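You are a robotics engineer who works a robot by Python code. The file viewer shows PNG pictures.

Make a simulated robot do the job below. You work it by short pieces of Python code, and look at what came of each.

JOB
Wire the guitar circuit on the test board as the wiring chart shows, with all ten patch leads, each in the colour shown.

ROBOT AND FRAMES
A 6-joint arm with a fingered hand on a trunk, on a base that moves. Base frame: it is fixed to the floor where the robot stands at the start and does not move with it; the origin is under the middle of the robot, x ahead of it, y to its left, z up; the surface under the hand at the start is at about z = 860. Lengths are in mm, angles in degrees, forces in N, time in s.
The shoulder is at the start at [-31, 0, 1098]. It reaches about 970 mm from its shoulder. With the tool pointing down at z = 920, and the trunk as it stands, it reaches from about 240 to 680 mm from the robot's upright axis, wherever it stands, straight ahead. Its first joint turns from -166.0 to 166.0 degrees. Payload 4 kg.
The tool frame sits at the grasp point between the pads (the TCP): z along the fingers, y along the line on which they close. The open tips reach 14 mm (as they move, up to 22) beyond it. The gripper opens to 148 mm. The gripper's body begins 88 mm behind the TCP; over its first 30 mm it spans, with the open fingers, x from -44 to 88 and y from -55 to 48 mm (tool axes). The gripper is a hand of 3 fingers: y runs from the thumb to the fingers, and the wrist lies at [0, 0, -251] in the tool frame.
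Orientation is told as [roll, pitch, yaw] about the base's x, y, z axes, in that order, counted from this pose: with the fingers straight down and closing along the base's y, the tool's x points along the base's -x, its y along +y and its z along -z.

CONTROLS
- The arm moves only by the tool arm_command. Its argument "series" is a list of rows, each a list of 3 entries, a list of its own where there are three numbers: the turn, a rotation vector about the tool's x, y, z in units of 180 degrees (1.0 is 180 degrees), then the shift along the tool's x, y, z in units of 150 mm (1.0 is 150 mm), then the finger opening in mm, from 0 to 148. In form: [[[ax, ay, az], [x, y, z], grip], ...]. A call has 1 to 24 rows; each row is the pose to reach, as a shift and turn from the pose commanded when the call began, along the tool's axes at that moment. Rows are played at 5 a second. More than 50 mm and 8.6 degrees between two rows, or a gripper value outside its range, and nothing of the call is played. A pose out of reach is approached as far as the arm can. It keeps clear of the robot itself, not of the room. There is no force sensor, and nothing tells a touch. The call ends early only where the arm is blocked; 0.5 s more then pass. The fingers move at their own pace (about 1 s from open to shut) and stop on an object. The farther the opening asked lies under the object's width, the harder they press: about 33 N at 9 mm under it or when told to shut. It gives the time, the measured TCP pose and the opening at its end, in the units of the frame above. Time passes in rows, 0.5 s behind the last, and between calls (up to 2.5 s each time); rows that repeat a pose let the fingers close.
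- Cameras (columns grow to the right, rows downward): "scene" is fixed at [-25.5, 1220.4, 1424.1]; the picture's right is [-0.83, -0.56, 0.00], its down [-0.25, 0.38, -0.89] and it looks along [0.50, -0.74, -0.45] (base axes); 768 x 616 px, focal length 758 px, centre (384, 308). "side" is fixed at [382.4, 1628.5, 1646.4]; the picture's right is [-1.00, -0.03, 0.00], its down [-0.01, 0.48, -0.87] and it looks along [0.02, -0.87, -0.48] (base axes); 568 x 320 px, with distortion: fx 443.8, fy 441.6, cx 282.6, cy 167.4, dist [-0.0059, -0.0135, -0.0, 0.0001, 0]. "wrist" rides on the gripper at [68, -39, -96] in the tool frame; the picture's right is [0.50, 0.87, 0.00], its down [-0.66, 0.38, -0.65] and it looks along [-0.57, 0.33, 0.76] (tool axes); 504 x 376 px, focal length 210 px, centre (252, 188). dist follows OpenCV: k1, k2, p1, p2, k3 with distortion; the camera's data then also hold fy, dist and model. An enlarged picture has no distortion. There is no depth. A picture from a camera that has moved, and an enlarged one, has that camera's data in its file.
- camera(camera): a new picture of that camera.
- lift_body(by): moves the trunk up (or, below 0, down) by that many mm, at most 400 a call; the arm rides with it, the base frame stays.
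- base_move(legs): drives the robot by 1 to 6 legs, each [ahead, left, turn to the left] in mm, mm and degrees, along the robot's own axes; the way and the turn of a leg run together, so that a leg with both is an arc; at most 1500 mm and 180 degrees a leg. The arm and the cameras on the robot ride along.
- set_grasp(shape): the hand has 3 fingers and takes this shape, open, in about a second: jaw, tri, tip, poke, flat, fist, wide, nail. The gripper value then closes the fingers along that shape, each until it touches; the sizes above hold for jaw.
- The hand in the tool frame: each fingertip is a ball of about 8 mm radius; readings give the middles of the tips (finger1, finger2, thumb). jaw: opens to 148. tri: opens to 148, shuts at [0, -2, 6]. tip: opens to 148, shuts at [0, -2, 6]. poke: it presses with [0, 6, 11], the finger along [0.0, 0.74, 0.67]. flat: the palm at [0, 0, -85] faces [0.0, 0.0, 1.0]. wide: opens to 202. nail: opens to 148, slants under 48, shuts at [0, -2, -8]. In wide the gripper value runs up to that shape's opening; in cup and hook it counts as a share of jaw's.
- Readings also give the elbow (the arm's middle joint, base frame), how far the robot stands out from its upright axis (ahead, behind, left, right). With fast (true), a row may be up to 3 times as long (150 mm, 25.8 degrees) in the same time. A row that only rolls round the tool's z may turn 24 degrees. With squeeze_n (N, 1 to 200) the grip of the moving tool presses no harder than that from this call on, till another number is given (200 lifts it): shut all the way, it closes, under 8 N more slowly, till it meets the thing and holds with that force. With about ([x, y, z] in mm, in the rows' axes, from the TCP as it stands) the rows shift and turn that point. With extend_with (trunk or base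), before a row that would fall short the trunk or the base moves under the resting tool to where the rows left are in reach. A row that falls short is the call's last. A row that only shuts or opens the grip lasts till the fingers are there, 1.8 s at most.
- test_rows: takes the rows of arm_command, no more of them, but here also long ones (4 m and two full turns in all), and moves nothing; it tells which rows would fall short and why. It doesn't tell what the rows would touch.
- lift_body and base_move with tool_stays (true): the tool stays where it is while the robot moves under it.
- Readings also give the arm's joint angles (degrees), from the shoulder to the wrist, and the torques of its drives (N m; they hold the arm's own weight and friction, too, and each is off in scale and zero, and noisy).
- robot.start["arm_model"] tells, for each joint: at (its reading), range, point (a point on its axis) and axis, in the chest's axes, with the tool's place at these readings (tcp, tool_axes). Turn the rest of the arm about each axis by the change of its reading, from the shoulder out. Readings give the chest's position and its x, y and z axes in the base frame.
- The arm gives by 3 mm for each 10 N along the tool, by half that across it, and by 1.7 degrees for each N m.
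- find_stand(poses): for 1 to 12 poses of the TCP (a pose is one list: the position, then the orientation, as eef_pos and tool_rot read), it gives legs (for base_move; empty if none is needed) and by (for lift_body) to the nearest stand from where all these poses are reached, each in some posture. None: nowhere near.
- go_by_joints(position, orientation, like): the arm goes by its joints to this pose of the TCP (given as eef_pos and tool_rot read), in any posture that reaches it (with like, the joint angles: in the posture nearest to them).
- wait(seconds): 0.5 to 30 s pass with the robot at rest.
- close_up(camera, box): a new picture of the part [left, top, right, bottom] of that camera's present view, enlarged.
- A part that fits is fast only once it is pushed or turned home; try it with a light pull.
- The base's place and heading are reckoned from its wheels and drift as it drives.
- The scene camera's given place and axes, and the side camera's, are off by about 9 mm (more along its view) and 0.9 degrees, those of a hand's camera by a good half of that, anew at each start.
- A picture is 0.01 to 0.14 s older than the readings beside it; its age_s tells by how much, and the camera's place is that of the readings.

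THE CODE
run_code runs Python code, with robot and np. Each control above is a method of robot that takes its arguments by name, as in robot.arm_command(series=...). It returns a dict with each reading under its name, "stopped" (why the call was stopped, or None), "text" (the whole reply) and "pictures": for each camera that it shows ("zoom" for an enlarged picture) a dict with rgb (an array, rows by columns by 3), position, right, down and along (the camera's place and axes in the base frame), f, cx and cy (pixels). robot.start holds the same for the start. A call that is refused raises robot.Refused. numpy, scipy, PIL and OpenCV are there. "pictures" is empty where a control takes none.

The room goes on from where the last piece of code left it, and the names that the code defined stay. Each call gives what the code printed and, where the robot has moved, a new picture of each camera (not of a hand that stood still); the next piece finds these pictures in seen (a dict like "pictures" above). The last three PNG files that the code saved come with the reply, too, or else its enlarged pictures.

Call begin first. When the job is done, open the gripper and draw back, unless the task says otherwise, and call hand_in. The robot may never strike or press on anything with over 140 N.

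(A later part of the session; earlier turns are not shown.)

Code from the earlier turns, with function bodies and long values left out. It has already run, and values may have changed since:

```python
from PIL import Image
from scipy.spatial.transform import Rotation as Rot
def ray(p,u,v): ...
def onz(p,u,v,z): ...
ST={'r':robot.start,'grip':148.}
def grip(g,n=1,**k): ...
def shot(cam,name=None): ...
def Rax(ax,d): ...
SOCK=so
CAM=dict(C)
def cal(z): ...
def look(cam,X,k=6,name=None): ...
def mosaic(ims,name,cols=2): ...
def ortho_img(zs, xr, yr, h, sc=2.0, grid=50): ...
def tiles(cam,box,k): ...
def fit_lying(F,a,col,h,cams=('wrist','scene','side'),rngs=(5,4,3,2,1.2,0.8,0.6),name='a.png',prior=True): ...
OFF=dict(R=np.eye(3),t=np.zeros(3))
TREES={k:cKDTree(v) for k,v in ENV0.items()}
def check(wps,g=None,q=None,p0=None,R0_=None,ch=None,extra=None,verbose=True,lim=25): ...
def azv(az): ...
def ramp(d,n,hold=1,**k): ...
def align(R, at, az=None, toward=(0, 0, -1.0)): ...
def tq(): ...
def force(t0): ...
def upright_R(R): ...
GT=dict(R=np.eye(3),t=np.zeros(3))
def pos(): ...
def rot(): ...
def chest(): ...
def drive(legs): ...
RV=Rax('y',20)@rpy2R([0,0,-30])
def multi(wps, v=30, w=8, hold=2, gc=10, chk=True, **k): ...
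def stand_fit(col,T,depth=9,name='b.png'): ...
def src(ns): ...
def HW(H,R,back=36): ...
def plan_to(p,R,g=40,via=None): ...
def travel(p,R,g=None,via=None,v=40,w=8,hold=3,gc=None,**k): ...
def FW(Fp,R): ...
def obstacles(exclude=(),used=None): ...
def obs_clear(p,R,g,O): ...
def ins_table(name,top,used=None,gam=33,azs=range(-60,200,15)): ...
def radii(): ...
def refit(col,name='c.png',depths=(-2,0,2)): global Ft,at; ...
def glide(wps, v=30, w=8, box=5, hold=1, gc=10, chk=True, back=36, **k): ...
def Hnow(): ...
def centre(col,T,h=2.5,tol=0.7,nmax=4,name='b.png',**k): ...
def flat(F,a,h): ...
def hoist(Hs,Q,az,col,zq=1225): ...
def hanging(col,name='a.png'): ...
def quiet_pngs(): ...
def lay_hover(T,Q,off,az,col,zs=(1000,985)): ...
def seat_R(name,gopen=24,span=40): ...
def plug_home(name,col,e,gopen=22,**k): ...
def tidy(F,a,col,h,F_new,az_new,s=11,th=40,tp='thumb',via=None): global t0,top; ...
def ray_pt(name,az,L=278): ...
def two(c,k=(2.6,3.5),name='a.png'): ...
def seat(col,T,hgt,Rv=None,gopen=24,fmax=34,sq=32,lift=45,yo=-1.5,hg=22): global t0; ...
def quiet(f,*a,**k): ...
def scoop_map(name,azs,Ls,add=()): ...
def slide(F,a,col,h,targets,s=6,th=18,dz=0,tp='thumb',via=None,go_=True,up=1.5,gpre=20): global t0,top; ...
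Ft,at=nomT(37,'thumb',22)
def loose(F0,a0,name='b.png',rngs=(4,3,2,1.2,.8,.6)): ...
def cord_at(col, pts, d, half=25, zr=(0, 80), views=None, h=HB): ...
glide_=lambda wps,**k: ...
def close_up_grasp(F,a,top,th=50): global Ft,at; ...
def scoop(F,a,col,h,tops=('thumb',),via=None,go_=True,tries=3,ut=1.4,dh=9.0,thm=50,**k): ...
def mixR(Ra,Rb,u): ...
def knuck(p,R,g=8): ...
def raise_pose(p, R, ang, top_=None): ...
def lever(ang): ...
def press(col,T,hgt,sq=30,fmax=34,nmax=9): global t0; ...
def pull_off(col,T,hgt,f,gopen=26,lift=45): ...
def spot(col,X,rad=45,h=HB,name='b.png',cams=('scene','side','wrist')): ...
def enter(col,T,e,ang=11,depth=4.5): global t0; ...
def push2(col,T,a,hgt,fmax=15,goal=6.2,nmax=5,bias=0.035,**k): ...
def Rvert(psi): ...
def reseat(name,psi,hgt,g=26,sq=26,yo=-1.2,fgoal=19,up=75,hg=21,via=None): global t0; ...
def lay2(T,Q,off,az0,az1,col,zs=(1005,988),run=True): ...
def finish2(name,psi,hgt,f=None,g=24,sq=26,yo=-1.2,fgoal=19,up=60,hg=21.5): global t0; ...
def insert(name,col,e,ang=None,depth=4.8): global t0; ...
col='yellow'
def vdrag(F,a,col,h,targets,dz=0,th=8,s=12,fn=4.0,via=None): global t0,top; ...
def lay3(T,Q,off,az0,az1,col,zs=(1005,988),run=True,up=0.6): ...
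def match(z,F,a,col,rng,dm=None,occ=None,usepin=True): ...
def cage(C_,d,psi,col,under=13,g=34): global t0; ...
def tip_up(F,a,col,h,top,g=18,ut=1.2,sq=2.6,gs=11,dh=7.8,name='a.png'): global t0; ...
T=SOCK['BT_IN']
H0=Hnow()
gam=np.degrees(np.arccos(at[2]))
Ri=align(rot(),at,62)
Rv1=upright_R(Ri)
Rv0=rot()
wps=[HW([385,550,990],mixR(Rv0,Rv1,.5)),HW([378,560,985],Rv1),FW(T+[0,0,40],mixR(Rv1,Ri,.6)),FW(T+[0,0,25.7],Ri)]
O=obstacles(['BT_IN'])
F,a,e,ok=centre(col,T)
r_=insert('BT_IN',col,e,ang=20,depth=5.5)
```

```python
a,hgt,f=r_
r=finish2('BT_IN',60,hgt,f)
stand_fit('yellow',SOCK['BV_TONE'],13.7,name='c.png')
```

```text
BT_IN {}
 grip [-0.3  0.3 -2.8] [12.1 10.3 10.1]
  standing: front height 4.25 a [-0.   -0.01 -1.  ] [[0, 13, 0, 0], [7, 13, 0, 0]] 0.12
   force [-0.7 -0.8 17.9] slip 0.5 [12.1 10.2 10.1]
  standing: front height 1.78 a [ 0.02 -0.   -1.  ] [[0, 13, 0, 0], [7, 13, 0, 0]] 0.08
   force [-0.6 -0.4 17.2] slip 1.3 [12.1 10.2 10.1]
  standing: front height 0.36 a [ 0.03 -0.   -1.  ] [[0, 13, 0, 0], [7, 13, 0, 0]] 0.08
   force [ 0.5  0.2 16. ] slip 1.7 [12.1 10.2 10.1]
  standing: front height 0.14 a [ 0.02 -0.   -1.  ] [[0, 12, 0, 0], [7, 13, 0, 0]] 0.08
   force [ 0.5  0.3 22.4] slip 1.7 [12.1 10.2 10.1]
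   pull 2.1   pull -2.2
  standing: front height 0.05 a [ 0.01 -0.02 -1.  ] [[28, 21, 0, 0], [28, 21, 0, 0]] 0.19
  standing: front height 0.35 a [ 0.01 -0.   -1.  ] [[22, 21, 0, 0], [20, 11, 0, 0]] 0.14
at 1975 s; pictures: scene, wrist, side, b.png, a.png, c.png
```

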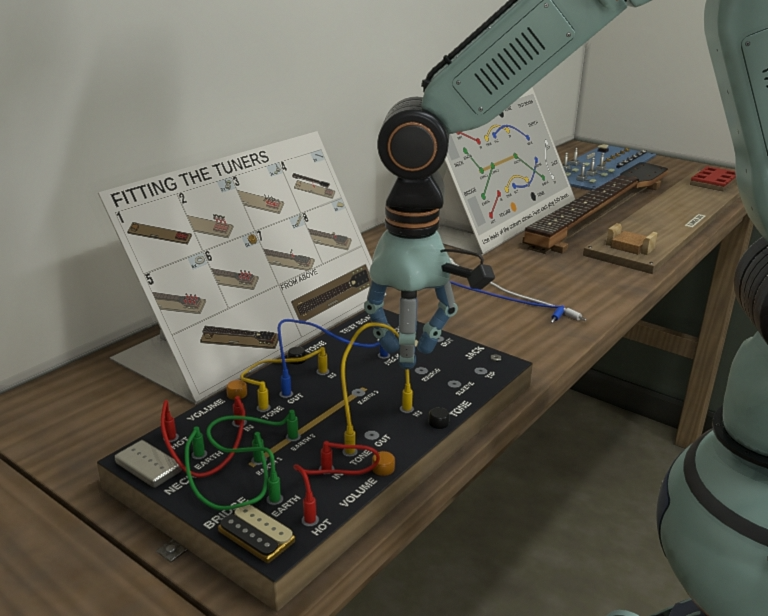

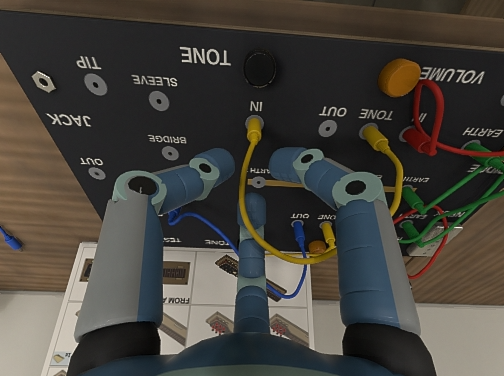

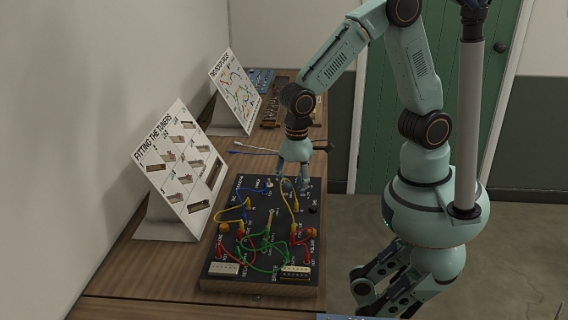

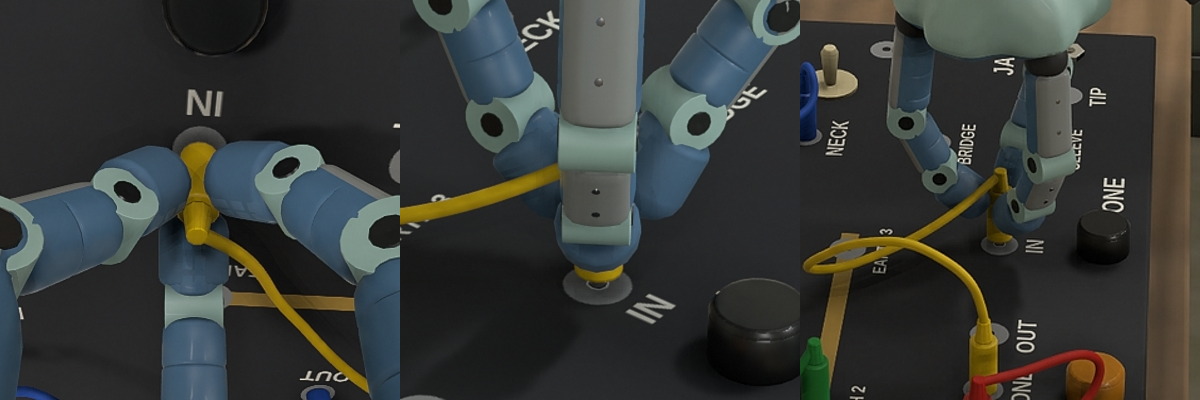

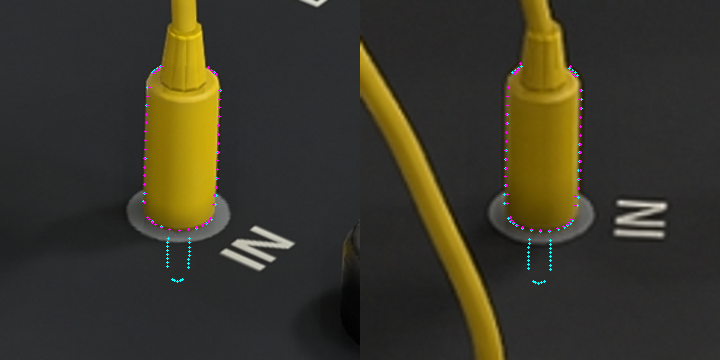

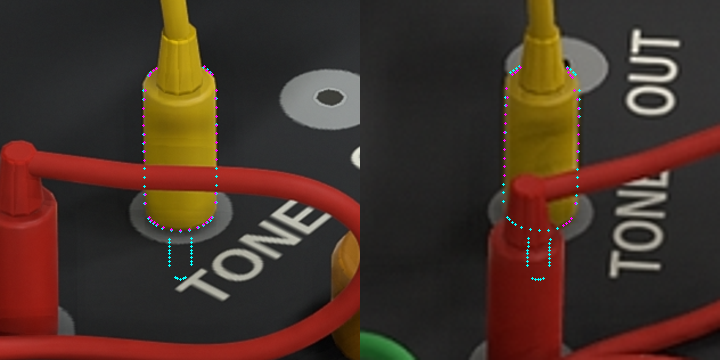

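```python
t0=tq();grip(50,2,squeeze_n=200)
for i in range(3):
    ramp([0,0,22],2,hold=1);f=force(t0);print(f.round(1))
    if np.linalg.norm(f)>3.5: break
two(np.array([390,620,960.]))
```

```text
[-0.  -0.5  0.6]
[-0.6 -0.5  1. ]
[-0.7 -0.6  0.7]
at 1978 s; pictures: scene, wrist, side, a.png
```

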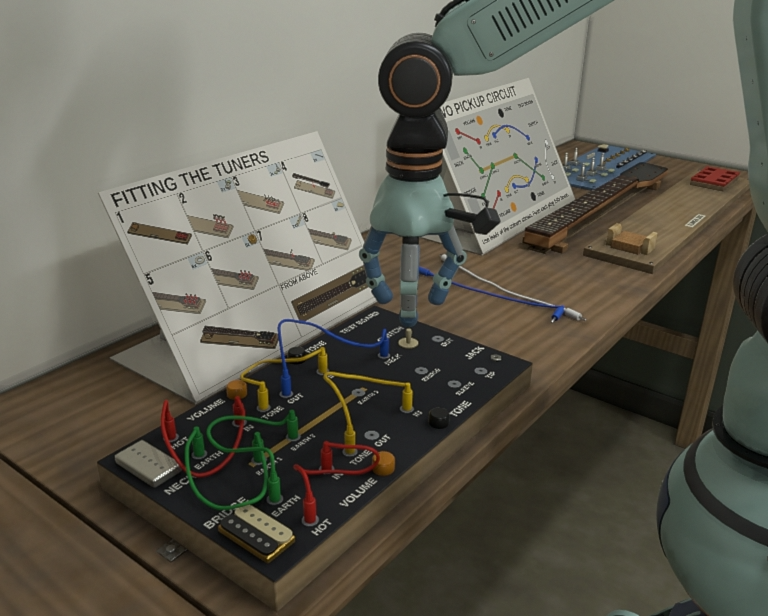

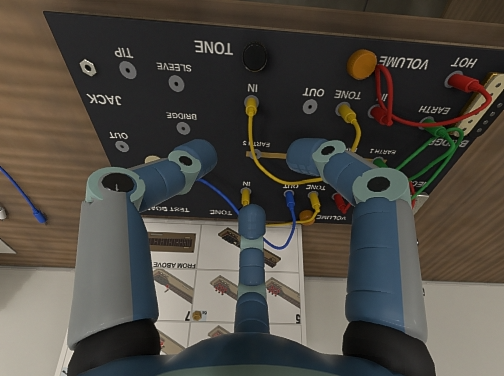

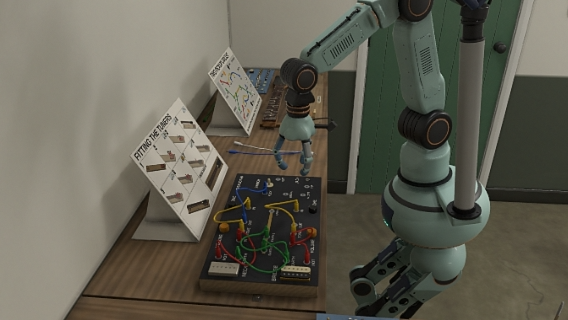

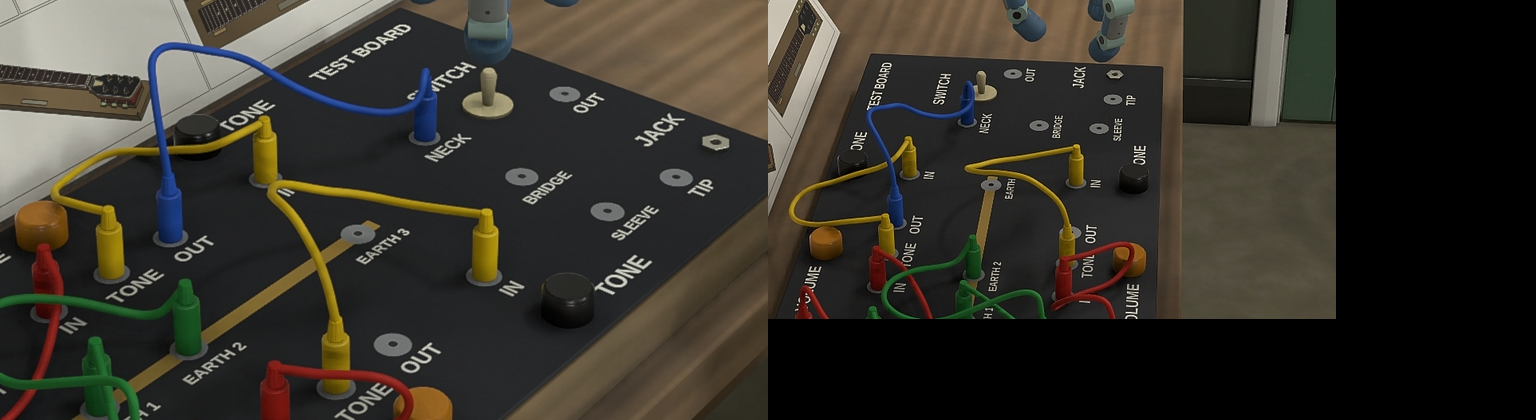

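```python
print(ST['r']['text'] if 'text' in ST['r'] else ST['r'].keys())
c=np.array([760,-200,900.]);mosaic([look('scene',c,5),look('side',c,6)],'a.png')
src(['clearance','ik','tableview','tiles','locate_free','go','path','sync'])
```

```text
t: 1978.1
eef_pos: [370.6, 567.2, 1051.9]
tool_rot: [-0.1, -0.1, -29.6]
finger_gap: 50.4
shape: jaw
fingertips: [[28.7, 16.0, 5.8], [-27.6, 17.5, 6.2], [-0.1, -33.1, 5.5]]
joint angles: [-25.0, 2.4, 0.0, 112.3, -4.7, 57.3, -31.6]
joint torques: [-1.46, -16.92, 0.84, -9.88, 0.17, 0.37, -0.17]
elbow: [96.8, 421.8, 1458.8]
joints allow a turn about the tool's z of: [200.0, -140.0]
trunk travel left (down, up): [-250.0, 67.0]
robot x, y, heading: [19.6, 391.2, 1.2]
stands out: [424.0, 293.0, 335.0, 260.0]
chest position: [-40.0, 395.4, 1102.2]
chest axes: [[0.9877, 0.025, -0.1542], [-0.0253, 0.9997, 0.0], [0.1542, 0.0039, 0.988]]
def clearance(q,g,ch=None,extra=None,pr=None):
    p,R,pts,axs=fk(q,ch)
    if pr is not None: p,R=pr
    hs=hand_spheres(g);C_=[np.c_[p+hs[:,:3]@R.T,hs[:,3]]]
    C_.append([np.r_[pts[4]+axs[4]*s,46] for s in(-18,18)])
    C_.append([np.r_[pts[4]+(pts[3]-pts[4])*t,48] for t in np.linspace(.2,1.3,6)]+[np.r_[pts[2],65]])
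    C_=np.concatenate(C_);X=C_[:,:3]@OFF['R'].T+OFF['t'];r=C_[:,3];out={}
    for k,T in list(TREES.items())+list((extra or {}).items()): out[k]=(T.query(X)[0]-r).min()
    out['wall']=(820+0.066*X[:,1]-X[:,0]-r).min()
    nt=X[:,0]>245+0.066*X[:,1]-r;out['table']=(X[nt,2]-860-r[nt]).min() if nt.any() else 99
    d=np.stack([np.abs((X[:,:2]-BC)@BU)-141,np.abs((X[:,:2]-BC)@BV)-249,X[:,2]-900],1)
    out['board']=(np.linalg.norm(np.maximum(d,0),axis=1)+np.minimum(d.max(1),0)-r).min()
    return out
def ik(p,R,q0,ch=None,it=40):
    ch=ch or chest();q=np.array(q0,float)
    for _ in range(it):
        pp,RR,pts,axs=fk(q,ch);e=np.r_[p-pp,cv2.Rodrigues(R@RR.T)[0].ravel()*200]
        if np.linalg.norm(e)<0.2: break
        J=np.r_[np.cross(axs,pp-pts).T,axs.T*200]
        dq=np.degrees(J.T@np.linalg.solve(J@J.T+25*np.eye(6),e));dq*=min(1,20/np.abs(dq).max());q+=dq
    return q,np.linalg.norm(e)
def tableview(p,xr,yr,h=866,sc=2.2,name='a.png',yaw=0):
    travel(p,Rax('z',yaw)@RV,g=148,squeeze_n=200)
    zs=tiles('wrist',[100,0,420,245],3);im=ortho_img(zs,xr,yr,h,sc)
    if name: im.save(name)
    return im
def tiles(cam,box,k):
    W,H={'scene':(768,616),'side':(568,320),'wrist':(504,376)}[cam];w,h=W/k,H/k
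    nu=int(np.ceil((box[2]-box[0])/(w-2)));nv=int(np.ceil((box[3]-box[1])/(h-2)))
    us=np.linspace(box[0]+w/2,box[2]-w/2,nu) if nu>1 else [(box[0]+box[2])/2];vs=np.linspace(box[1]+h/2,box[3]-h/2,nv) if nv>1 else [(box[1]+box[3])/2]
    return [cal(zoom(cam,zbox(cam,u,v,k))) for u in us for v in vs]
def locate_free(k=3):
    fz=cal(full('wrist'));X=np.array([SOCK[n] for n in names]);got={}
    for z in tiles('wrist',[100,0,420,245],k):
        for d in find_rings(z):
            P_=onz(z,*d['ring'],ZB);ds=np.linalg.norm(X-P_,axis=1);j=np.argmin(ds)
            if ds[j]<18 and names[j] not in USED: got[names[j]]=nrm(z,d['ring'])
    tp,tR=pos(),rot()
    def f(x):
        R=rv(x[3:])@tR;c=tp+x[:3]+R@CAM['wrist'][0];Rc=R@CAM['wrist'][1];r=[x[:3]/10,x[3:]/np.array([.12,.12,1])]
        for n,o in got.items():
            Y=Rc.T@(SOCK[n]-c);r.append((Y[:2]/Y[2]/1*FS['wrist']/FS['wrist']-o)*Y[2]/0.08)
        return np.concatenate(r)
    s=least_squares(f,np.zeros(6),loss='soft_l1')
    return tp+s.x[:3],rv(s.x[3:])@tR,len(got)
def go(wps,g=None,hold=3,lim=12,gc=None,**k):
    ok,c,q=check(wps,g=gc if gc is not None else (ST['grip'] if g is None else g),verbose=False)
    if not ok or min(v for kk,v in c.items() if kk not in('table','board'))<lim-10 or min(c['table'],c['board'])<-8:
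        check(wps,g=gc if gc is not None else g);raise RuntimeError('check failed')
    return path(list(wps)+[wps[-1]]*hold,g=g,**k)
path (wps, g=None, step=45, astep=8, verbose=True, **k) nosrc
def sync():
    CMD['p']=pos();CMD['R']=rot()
at 1978 s; pictures: a.png
```

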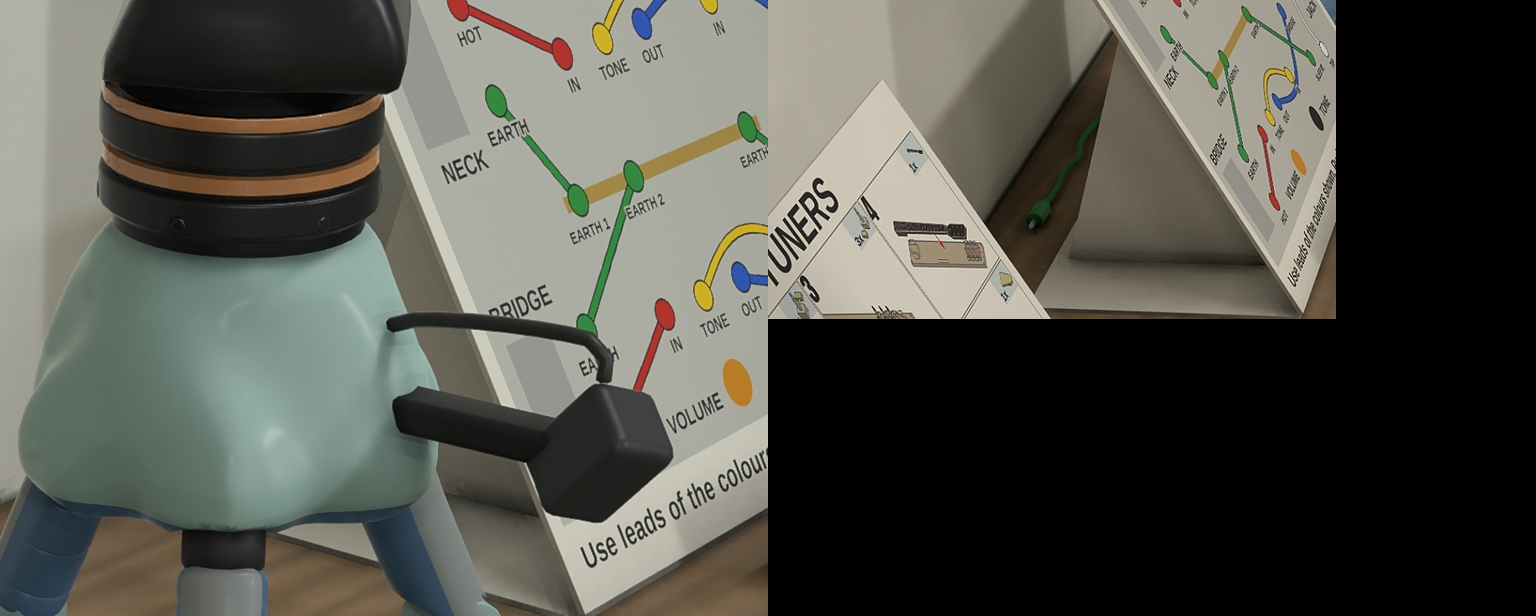

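```python
travel([400,430,1230],Rvert(90),g=30,squeeze_n=200,via=[pos()+[0,0,100]])
drive([[-28,-391,0]])
print(pos().round(0),ST['r']['stands out'],GT['t'],OFF['t'],list(TREES))
```

```text
base [3.6, -4.8, 2.3] None
[ 386.   38. 1234.] [446.0, 293.0, 335.0, 260.0] [-1.83  0.44 -0.28] [0. 0. 0.] ['stand2', 'stand1', 'guitar', 'knobs', 'switch', 'pickups']
at 1985 s; pictures: scene, wrist, side
```

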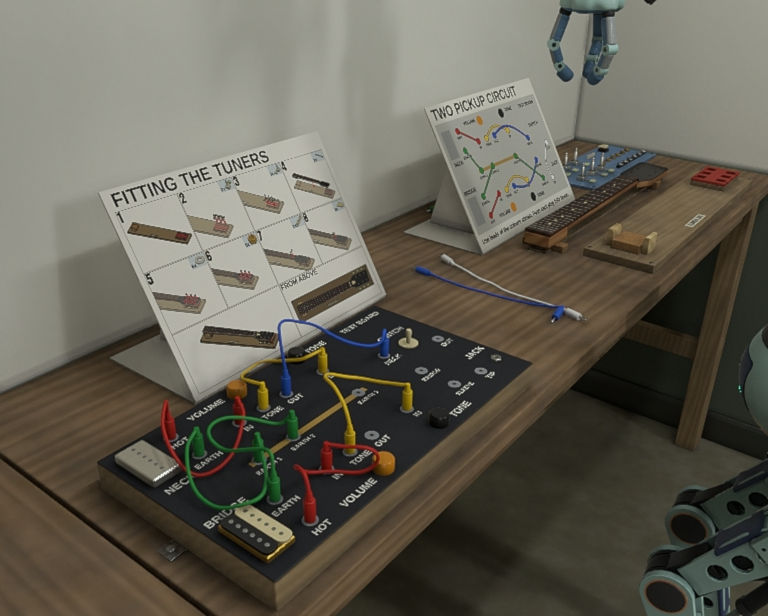

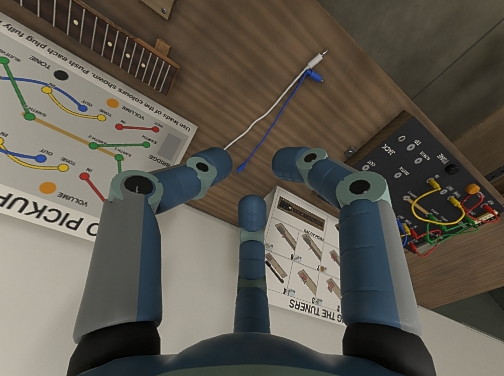

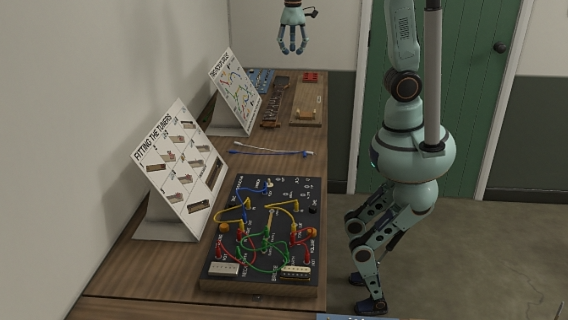

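```python
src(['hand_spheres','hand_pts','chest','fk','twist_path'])
for k,T_ in TREES.items(): print(k,T_.data.min(0).round(0),T_.data.max(0).round(0),len(T_.data))
def cam_poses(Cp,X,px=(252,110),g=60,rolls=range(0,360,15),lim=20):
    Cp=np.array(Cp,float);X=np.array(X,float);cp_,Rc_=CAM['wrist'][0],CAM['wrist'][1];v=Rc_@np.array([(px[0]-252)/210,(px[1]-188)/210,1]);v/=np.linalg.norm(v);d=(X-Cp)/np.linalg.norm(X-Cp);out=[]
    R1=Rot.align_vectors([d],[v])[0].as_matrix()
    for r in rolls:
        R=Rot.from_rotvec(d*np.radians(r)).as_matrix()@R1;p=Cp-R@cp_
        try: wps=quiet(plan_to,p,R,g)
        except Exception: continue
        ok,c,q=check(wps,g=g,verbose=False);m=min(c.values())
        if m>lim: out.append((round(m),r,p,R,q))
    return sorted(out,key=lambda t:-t[0])
for Cp in ((700,90,1080),(690,60,1150),(660,-200,1330)):
    o=cam_poses(Cp,(770,-220,866));print(Cp,[(m,r,q.round(0).tolist()) for m,r,p,R,q in o[:4]])
```

```text
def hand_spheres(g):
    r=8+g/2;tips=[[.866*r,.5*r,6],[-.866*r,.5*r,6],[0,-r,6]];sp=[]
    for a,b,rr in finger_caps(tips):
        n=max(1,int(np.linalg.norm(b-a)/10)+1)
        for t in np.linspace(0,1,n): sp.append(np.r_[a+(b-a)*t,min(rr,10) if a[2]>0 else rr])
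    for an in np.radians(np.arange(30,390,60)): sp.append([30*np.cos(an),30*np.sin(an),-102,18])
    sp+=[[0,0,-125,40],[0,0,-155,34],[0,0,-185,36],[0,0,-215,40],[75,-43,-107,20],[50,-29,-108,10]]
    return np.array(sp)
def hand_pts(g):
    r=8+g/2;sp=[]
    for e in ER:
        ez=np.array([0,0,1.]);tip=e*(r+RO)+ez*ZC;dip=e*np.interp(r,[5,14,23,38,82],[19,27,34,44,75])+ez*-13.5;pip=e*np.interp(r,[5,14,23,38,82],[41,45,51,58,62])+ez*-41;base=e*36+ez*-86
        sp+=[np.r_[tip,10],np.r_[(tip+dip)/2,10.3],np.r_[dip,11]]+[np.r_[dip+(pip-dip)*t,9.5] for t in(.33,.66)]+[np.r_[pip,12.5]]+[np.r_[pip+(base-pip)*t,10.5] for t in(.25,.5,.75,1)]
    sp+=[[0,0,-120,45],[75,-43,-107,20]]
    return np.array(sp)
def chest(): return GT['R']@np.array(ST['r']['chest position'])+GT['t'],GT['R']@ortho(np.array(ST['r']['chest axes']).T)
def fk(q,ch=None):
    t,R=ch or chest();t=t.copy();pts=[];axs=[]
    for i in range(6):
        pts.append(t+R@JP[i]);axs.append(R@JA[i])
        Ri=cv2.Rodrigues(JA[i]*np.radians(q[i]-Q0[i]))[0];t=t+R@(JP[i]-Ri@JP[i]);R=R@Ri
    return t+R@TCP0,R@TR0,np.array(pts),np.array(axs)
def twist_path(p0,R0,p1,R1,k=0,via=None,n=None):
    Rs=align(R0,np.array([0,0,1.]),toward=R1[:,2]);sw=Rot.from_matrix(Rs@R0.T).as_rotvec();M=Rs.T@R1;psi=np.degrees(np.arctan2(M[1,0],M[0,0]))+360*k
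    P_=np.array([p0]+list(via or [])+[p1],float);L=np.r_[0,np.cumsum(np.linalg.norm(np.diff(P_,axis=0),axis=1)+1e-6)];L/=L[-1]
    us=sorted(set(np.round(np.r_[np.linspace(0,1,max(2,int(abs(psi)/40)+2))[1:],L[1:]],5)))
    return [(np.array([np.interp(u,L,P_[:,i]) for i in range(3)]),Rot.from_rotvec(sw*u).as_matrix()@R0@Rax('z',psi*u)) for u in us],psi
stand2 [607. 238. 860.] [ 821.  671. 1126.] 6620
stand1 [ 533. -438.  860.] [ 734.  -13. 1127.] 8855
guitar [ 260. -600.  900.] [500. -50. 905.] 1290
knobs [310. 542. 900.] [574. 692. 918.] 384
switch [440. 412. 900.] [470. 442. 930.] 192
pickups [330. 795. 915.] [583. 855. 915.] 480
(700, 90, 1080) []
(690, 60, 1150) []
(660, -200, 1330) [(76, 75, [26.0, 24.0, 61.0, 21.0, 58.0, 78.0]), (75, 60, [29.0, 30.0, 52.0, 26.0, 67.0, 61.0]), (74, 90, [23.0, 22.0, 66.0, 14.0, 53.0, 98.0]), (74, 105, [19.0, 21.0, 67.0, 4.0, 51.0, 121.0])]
at 1985 s; pictures: none, as the robot has not moved
```

```python
cand={}
for Cp in ((720,-150,1300),(750,-150,1280),(720,-300,1280),(700,-450,1250),(720,40,1230),(700,80,1200)):
    o=cam_poses(Cp,(770,-250,866),lim=15);cand[Cp]=o;print(Cp,[(m,r,q.round(0).tolist()) for m,r,p,R,q in o[:3]])
```

```text
(720, -150, 1300) [(37, 225, [18.0, 35.0, 42.0, 3.0, 67.0, 88.0]), (36, 210, [20.0, 45.0, 23.0, 8.0, 81.0, 71.0]), (36, 240, [14.0, 32.0, 49.0, -5.0, 61.0, 108.0])]
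(750, -150, 1280) []
(720, -300, 1280) []
(700, -450, 1250) []
(720, 40, 1230) []
(700, 80, 1200) []
at 1985 s; pictures: none, as the robot has not moved
```

```python
m,r,p,R,q=cand[(720,-150,1300)][0];print(p.round(0),R.round(2))
travel(p,R,g=60,v=30)
z=shot('wrist');zs=[look('wrist',np.array([770,-200,866.]),3),look('wrist',np.array([760,-430,866.]),3)];mosaic(zs,'a.png')
```

```text
[ 691. -189. 1179.] [[ 0.87 -0.23  0.43]
 [-0.2  -0.97 -0.12]
 [ 0.45  0.02 -0.89]]
at 1992 s; pictures: scene, wrist, side, a.png
```

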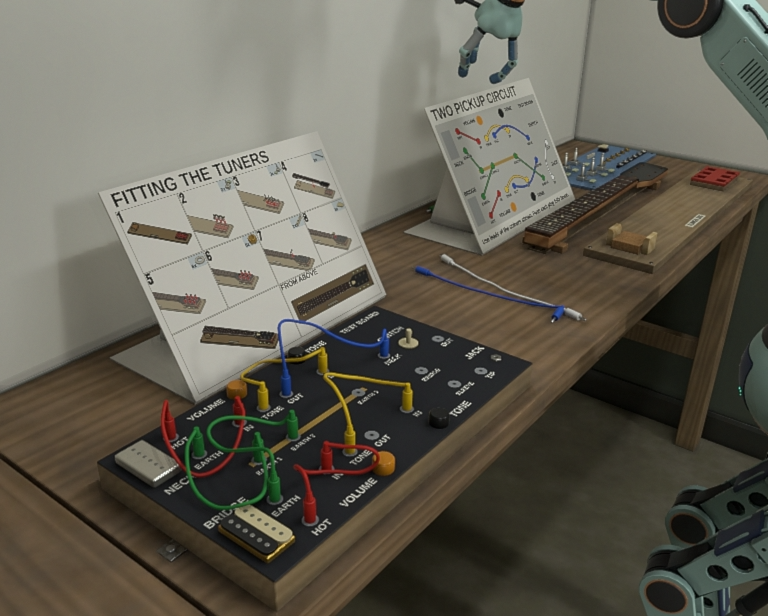

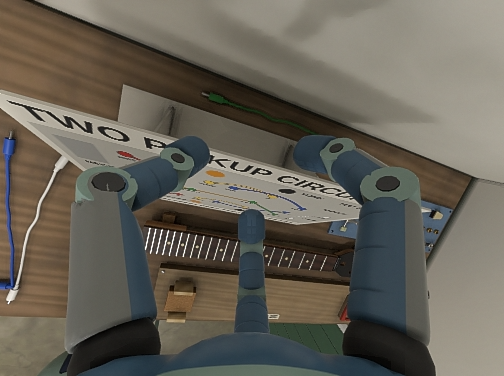

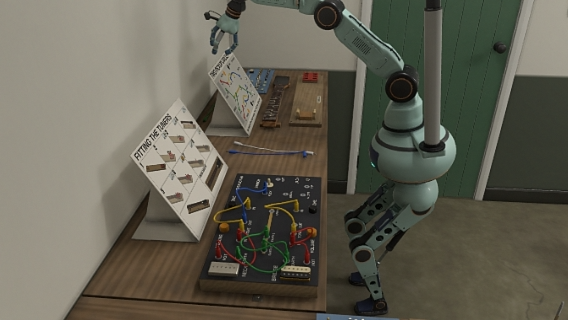

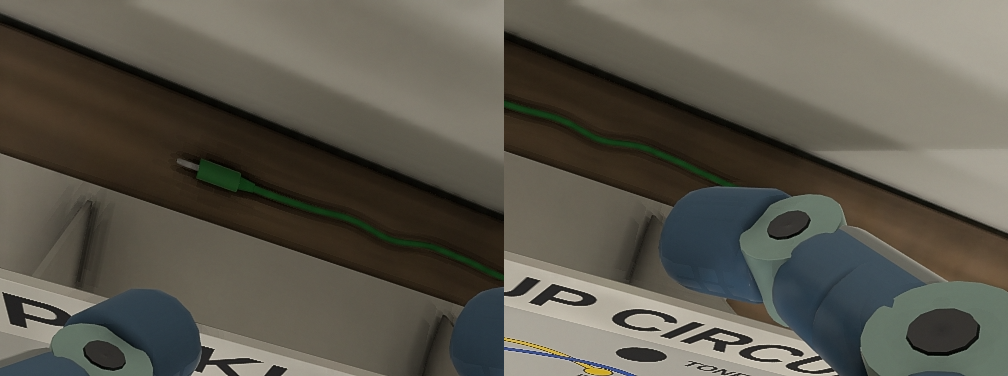

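```python
grip(6,2)
zs=tiles('wrist',[60,20,500,220],3);im=ortho_img(zs,(640,850),(-620,40),863,2.2);im=Image.fromarray((255*(np.array(im)/255.)**0.65).astype(np.uint8));im.save('a.png')
print(ST['r']['trunk travel left (down, up)'],chest()[0].round(0))
```

```text
[-250.0, 67.0] [ -57.   -4. 1102.]
at 1994 s; pictures: scene, wrist, side, a.png
```

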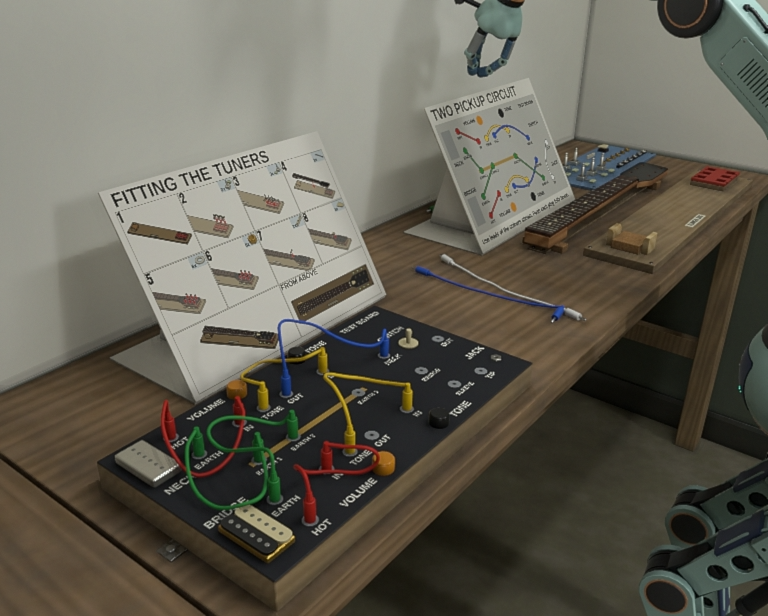

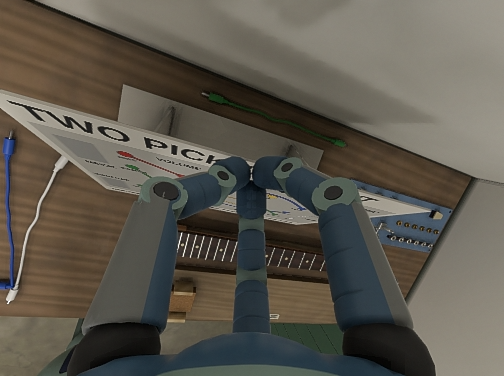

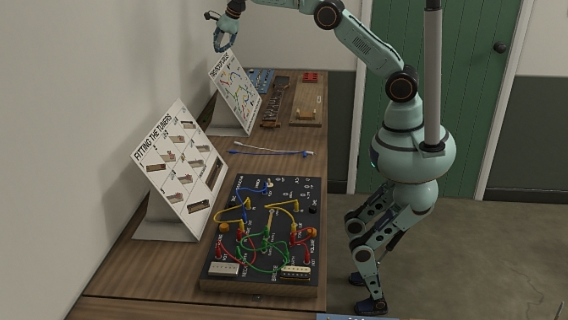

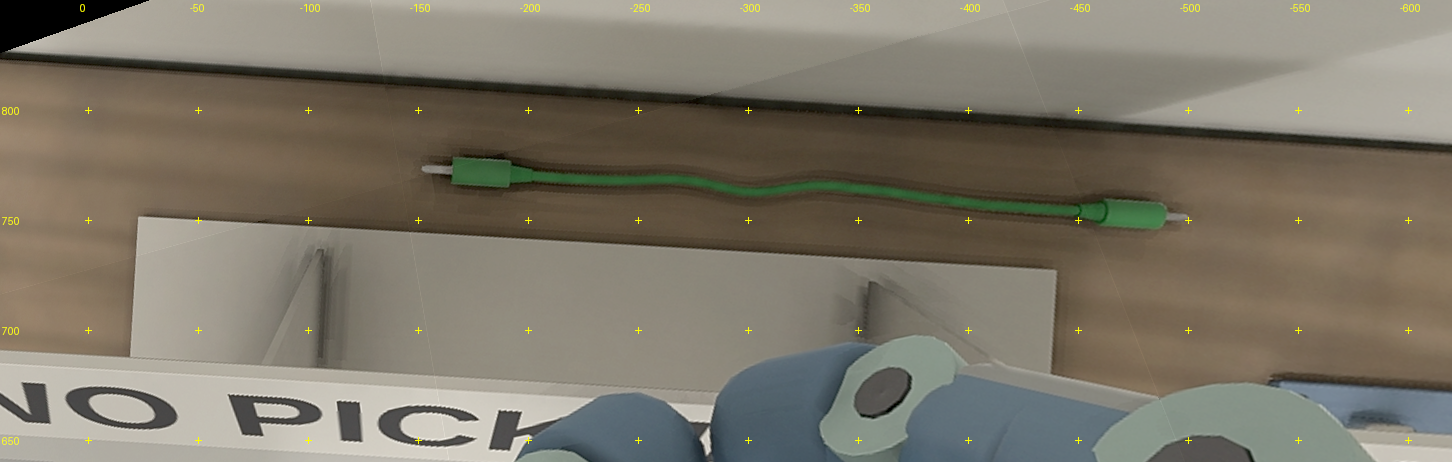

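```python
col='green';h=860
Fg,ag,info=fit_lying(np.array([752,-489,866.]),azv(-93),col,866,cams=['wrist'],name=None)
RVr=Rax('z',-50)@RV
travel([480,-330,1270],RVr,g=148,squeeze_n=200,via=[pos()+[-40,0,50]])
zs=tiles('wrist',[20,0,504,250],3);im=ortho_img(zs,(150,830),(-1000,-250),863,1.3);im=Image.fromarray((255*(np.array(im)/255.)**0.75).astype(np.uint8));im.save('a.png')
mosaic([look('scene',np.array([250,-600,500.]),2.2),look('side',np.array([50,-400,400.]),2.2)],'b.png')
```

```text
fit F [ 751.67 -483.49  866.  ] a [-0.07 -1.   -0.  ] [[28, 21, 0, 0]] 0.11
psi -110.16089188010164
0 q [ 20.  49.   5.   6. 100.  62.] {'reach'} {}
1 q [24. 38. 26.  9. 95. 46.] {'reach'} {}
2 q [ 33.  38.  26.  12. 112.   1.] {'reach'} {}
3 q [ 41.  40.  26.   9. 127. -46.] {'j5', 'reach'} {}
psi 249.83910811989836
0 q [ 19.  40.  26.   5.  85. 122.]  {}
1 q [ 20.  45.  13.   6.  96. 141.] {'reach'} {}
2 q [ 22.  50.   2.   8. 105. 157.] {'j3', 'reach'} {}
3 q [ 26.  50.   2.  11. 112. 190.] {'j3', 'j6', 'reach'} {}
4 q [ 30.  50.   2.  12. 119. 222.] {'j6', 'reach'} {}
5 q [ 34.  50.   2.  13. 126. 254.] {'j6', 'reach'} {}
6 q [ 37.  51.   2.  13. 133. 286.] {'j6', 'reach'} {}
7 q [ 41.  51.   2.  11. 139. 317.] {'j6', 'reach'} {}
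Traceback (most recent call last):
  File "code332", line 4, in <module>
    travel([480,-330,1270],RVr,g=148,squeeze_n=200,via=[pos()+[-40,0,50]])
    ~~~~~~^^^^^^^^^^^^^^^^^^^^^^^^^^^^^^^^^^^^^^^^^^^^^^^^^^^^^^^^^^^^^^^^
  File "code105", line 16, in travel
    return multi(plan_to(p,R,gc,via),g=g,v=v,w=w,hold=hold,chk=False,verbose=False,**k)
                 ~~~~~~~^^^^^^^^^^^^
  File "code105", line 13, in plan_to
    raise RuntimeError('no way')
RuntimeError: no way
at 1994 s; pictures: 4136_zoom.png
```

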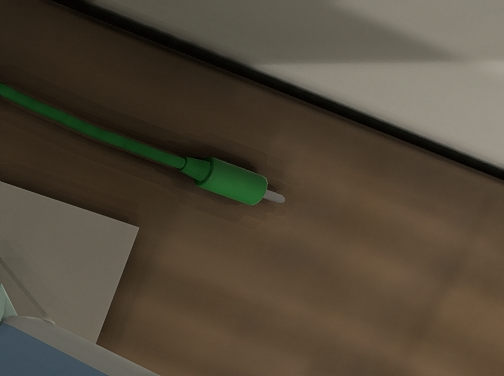

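```python
z=cal(shot('wrist'))
for uv in((472,180),(447,222),(420,275)): print(uv,onz(z,*uv,860).round(0))
R_=rot();multi([(pos()+[-60,0,35],R_),(np.array([520,-200,1230.]),R_)],v=30,verbose=False,gc=10)
o=cam_poses((430,-330,1310),(560,-620,866),g=20,lim=25);print([(m,r,p.round(0),q.round(0).tolist()) for m,r,p,R,q in o[:6]])
mosaic([look('scene',np.array([250,-600,500.]),2.2),look('side',np.array([50,-400,400.]),2.2)],'b.png')
```

```text
(472, 180) [ 752. -976.  860.]
(447, 222) [ 607. -959.  860.]
(420, 275) [ 406. -957.  860.]
[(188, 45, array([ 422., -381., 1190.]), [41.0, -2.0, 112.0, -26.0, 13.0, 130.0]), (187, 0, array([ 417., -410., 1208.]), [52.0, 3.0, 99.0, 28.0, 34.0, 31.0]), (187, 15, array([ 416., -400., 1201.]), [50.0, 0.0, 105.0, 25.0, 24.0, 47.0]), (187, 30, array([ 418., -390., 1195.]), [46.0, -2.0, 110.0, 11.0, 16.0, 76.0]), (187, 345, array([ 422., -418., 1214.]), [53.0, 7.0, 91.0, 26.0, 43.0, 18.0]), (185, 330, array([ 428., -425., 1221.]), [53.0, 11.0, 82.0, 22.0, 52.0, 8.0])]
at 1997 s; pictures: scene, wrist, side, b.png
```

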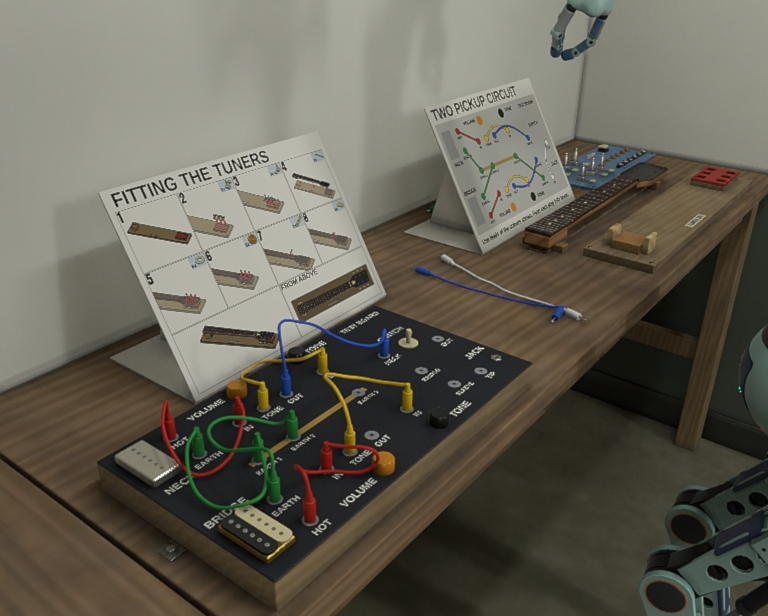

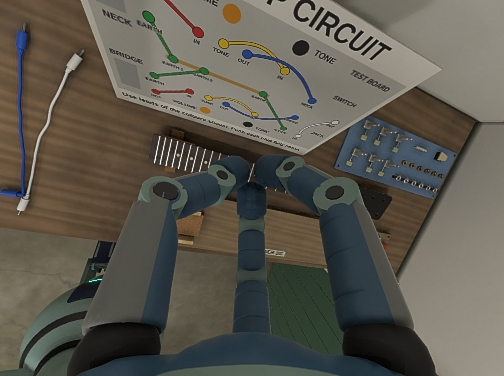

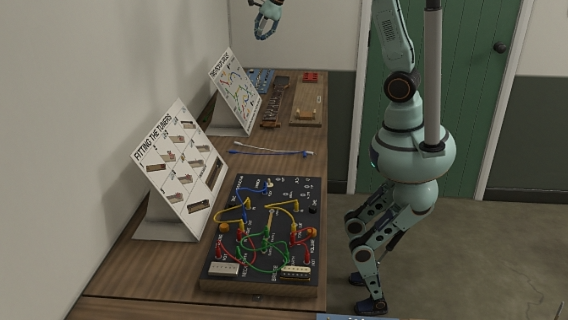

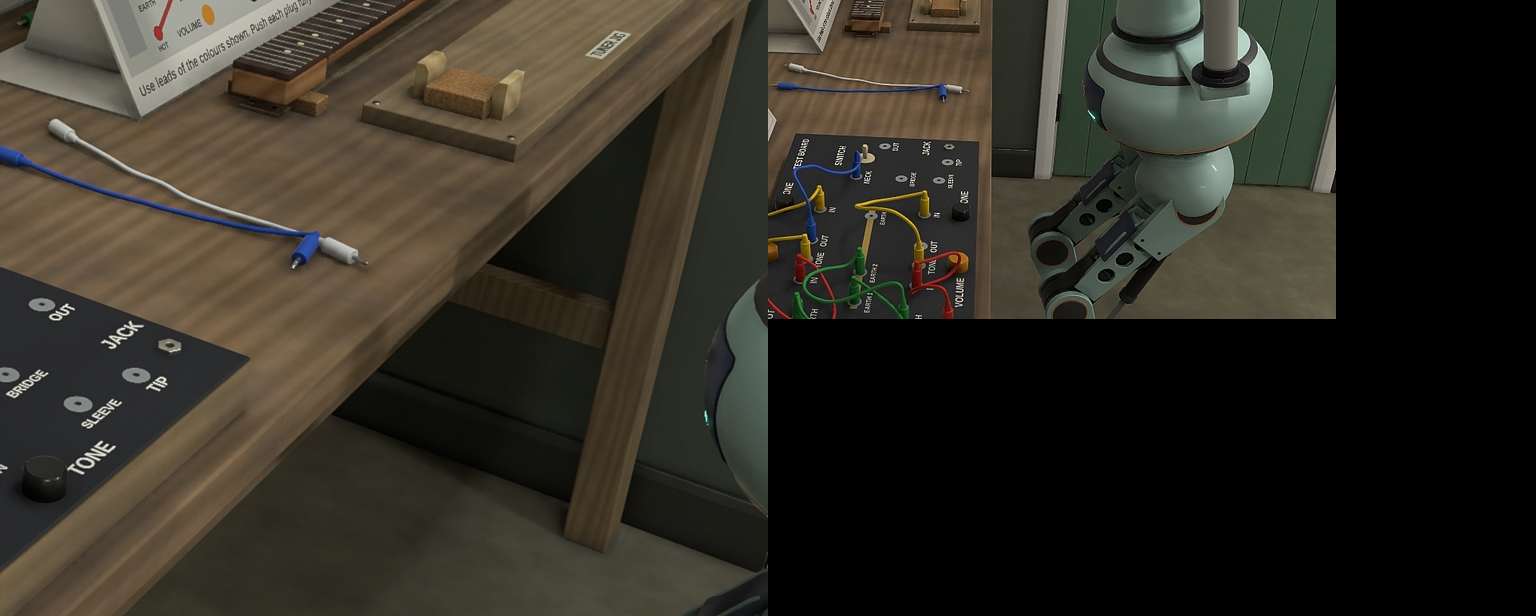

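```python
zd=cal(shot('side'))
for uv in((371.5,148),(345,218),(327,140)):
    o_,d_=ray(zd,*uv)[:2];print(uv,[(o_+d_*(yy-o_[1])/d_[1]).round(0) for yy in(-5,)])
m,r,p,R,q=o[1];travel(p,R,g=148,gc=148,squeeze_n=200)
zs=tiles('wrist',[60,0,460,250],3);im=ortho_img(zs,(170,830),(-980,-300),863,1.5);im=Image.fromarray((255*(np.array(im)/255.)**0.75).astype(np.uint8));im.save('a.png')
```

```text
(371.5, 148) [array([ 60.,  -5., 820.])]
(345, 218) [array([144.,  -5., 468.])]
(327, 140) [array([243.,  -5., 854.])]
at 1999 s; pictures: scene, wrist, side, a.png
```

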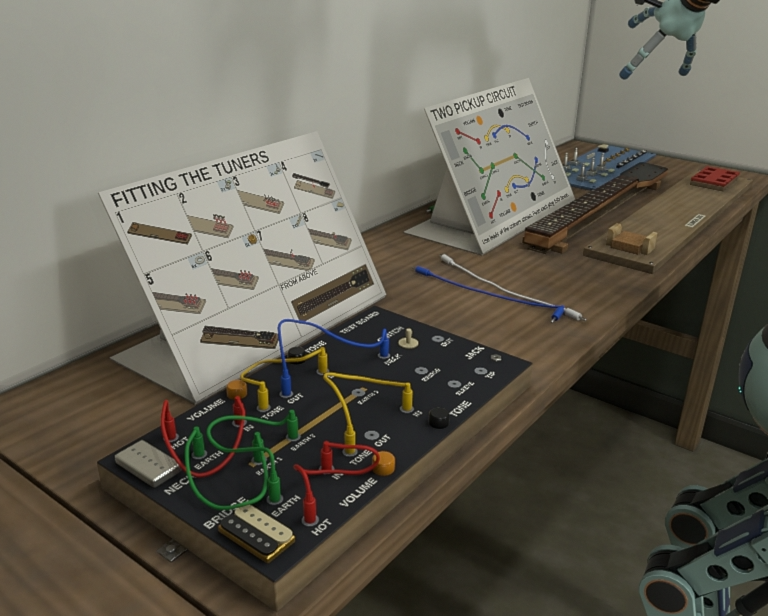

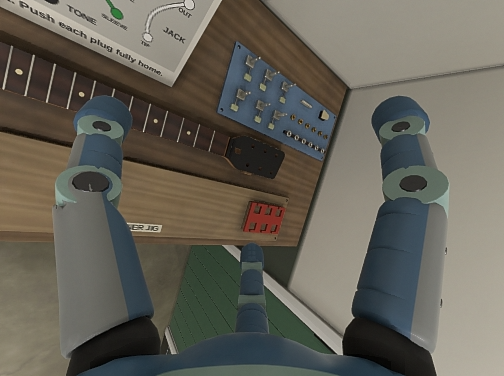

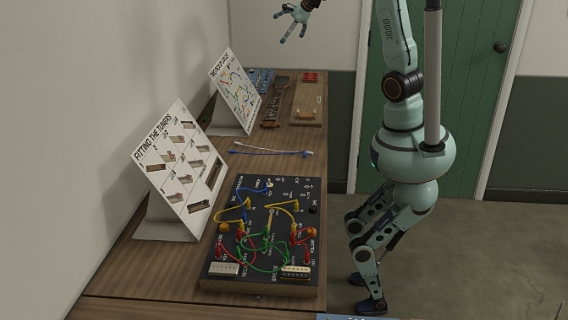

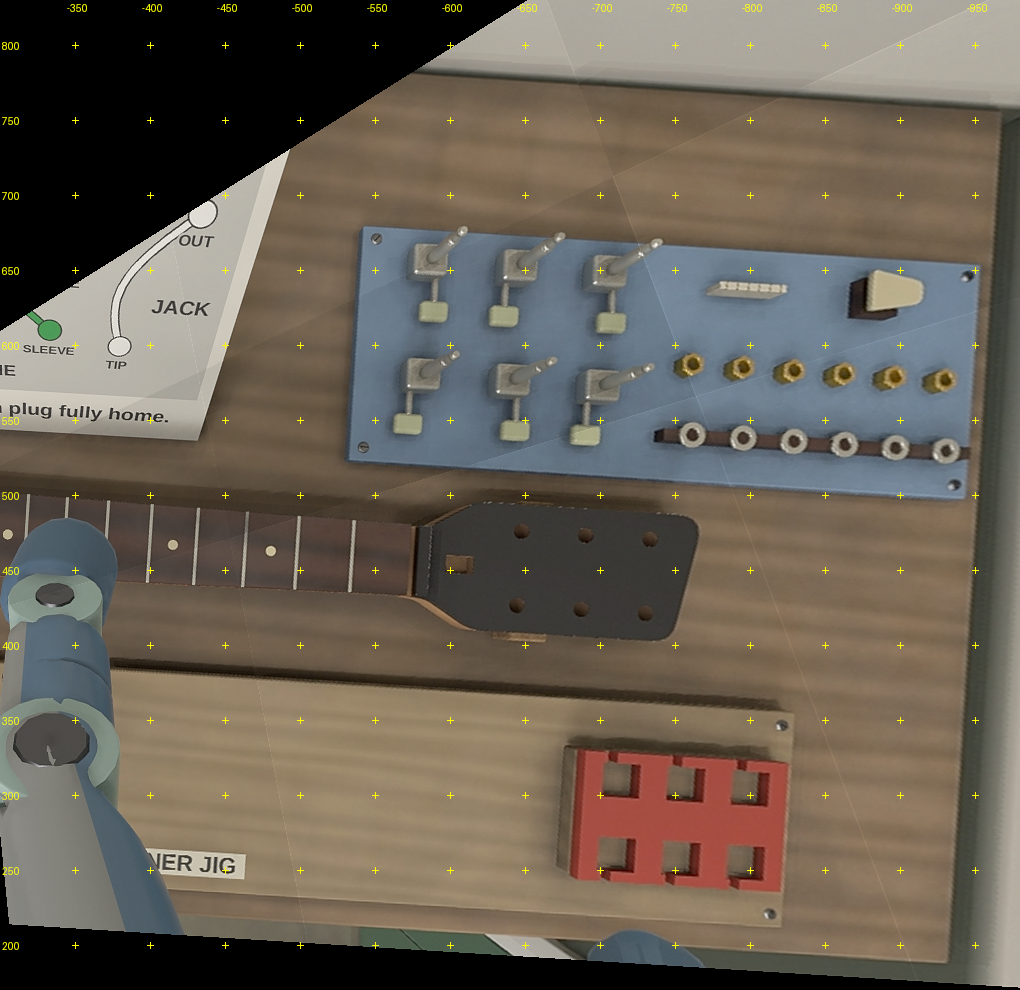

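```python
travel([360,-20,1230],Rvert(30),g=20,squeeze_n=200,via=[np.array([390,-250,1240.])])
hd=np.radians(ST['r']['robot x, y, heading'][2]);bx,by=ST['r']['robot x, y, heading'][:2]
def leg_to(x,y,hdg=None):
    bx,by,hd=ST['r']['robot x, y, heading'];c,s=np.cos(np.radians(hd)),np.sin(np.radians(hd));dx,dy=x-bx,y-by
    return [round(c*dx+s*dy,1),round(-s*dx+c*dy,1),0 if hdg is None else round(hdg-hd,1)]
drive([leg_to(10,-520)]);drive([leg_to(95,-520)])
mosaic([look('side',np.array([100,-500,750.]),3),look('scene',np.array([200,-500,850.]),3)],'a.png')
```

```text
base [7.6, -531.5, 2.5] None
base [93.0, -520.4, 2.7] None
at 2011 s; pictures: scene, wrist, side, a.png
```

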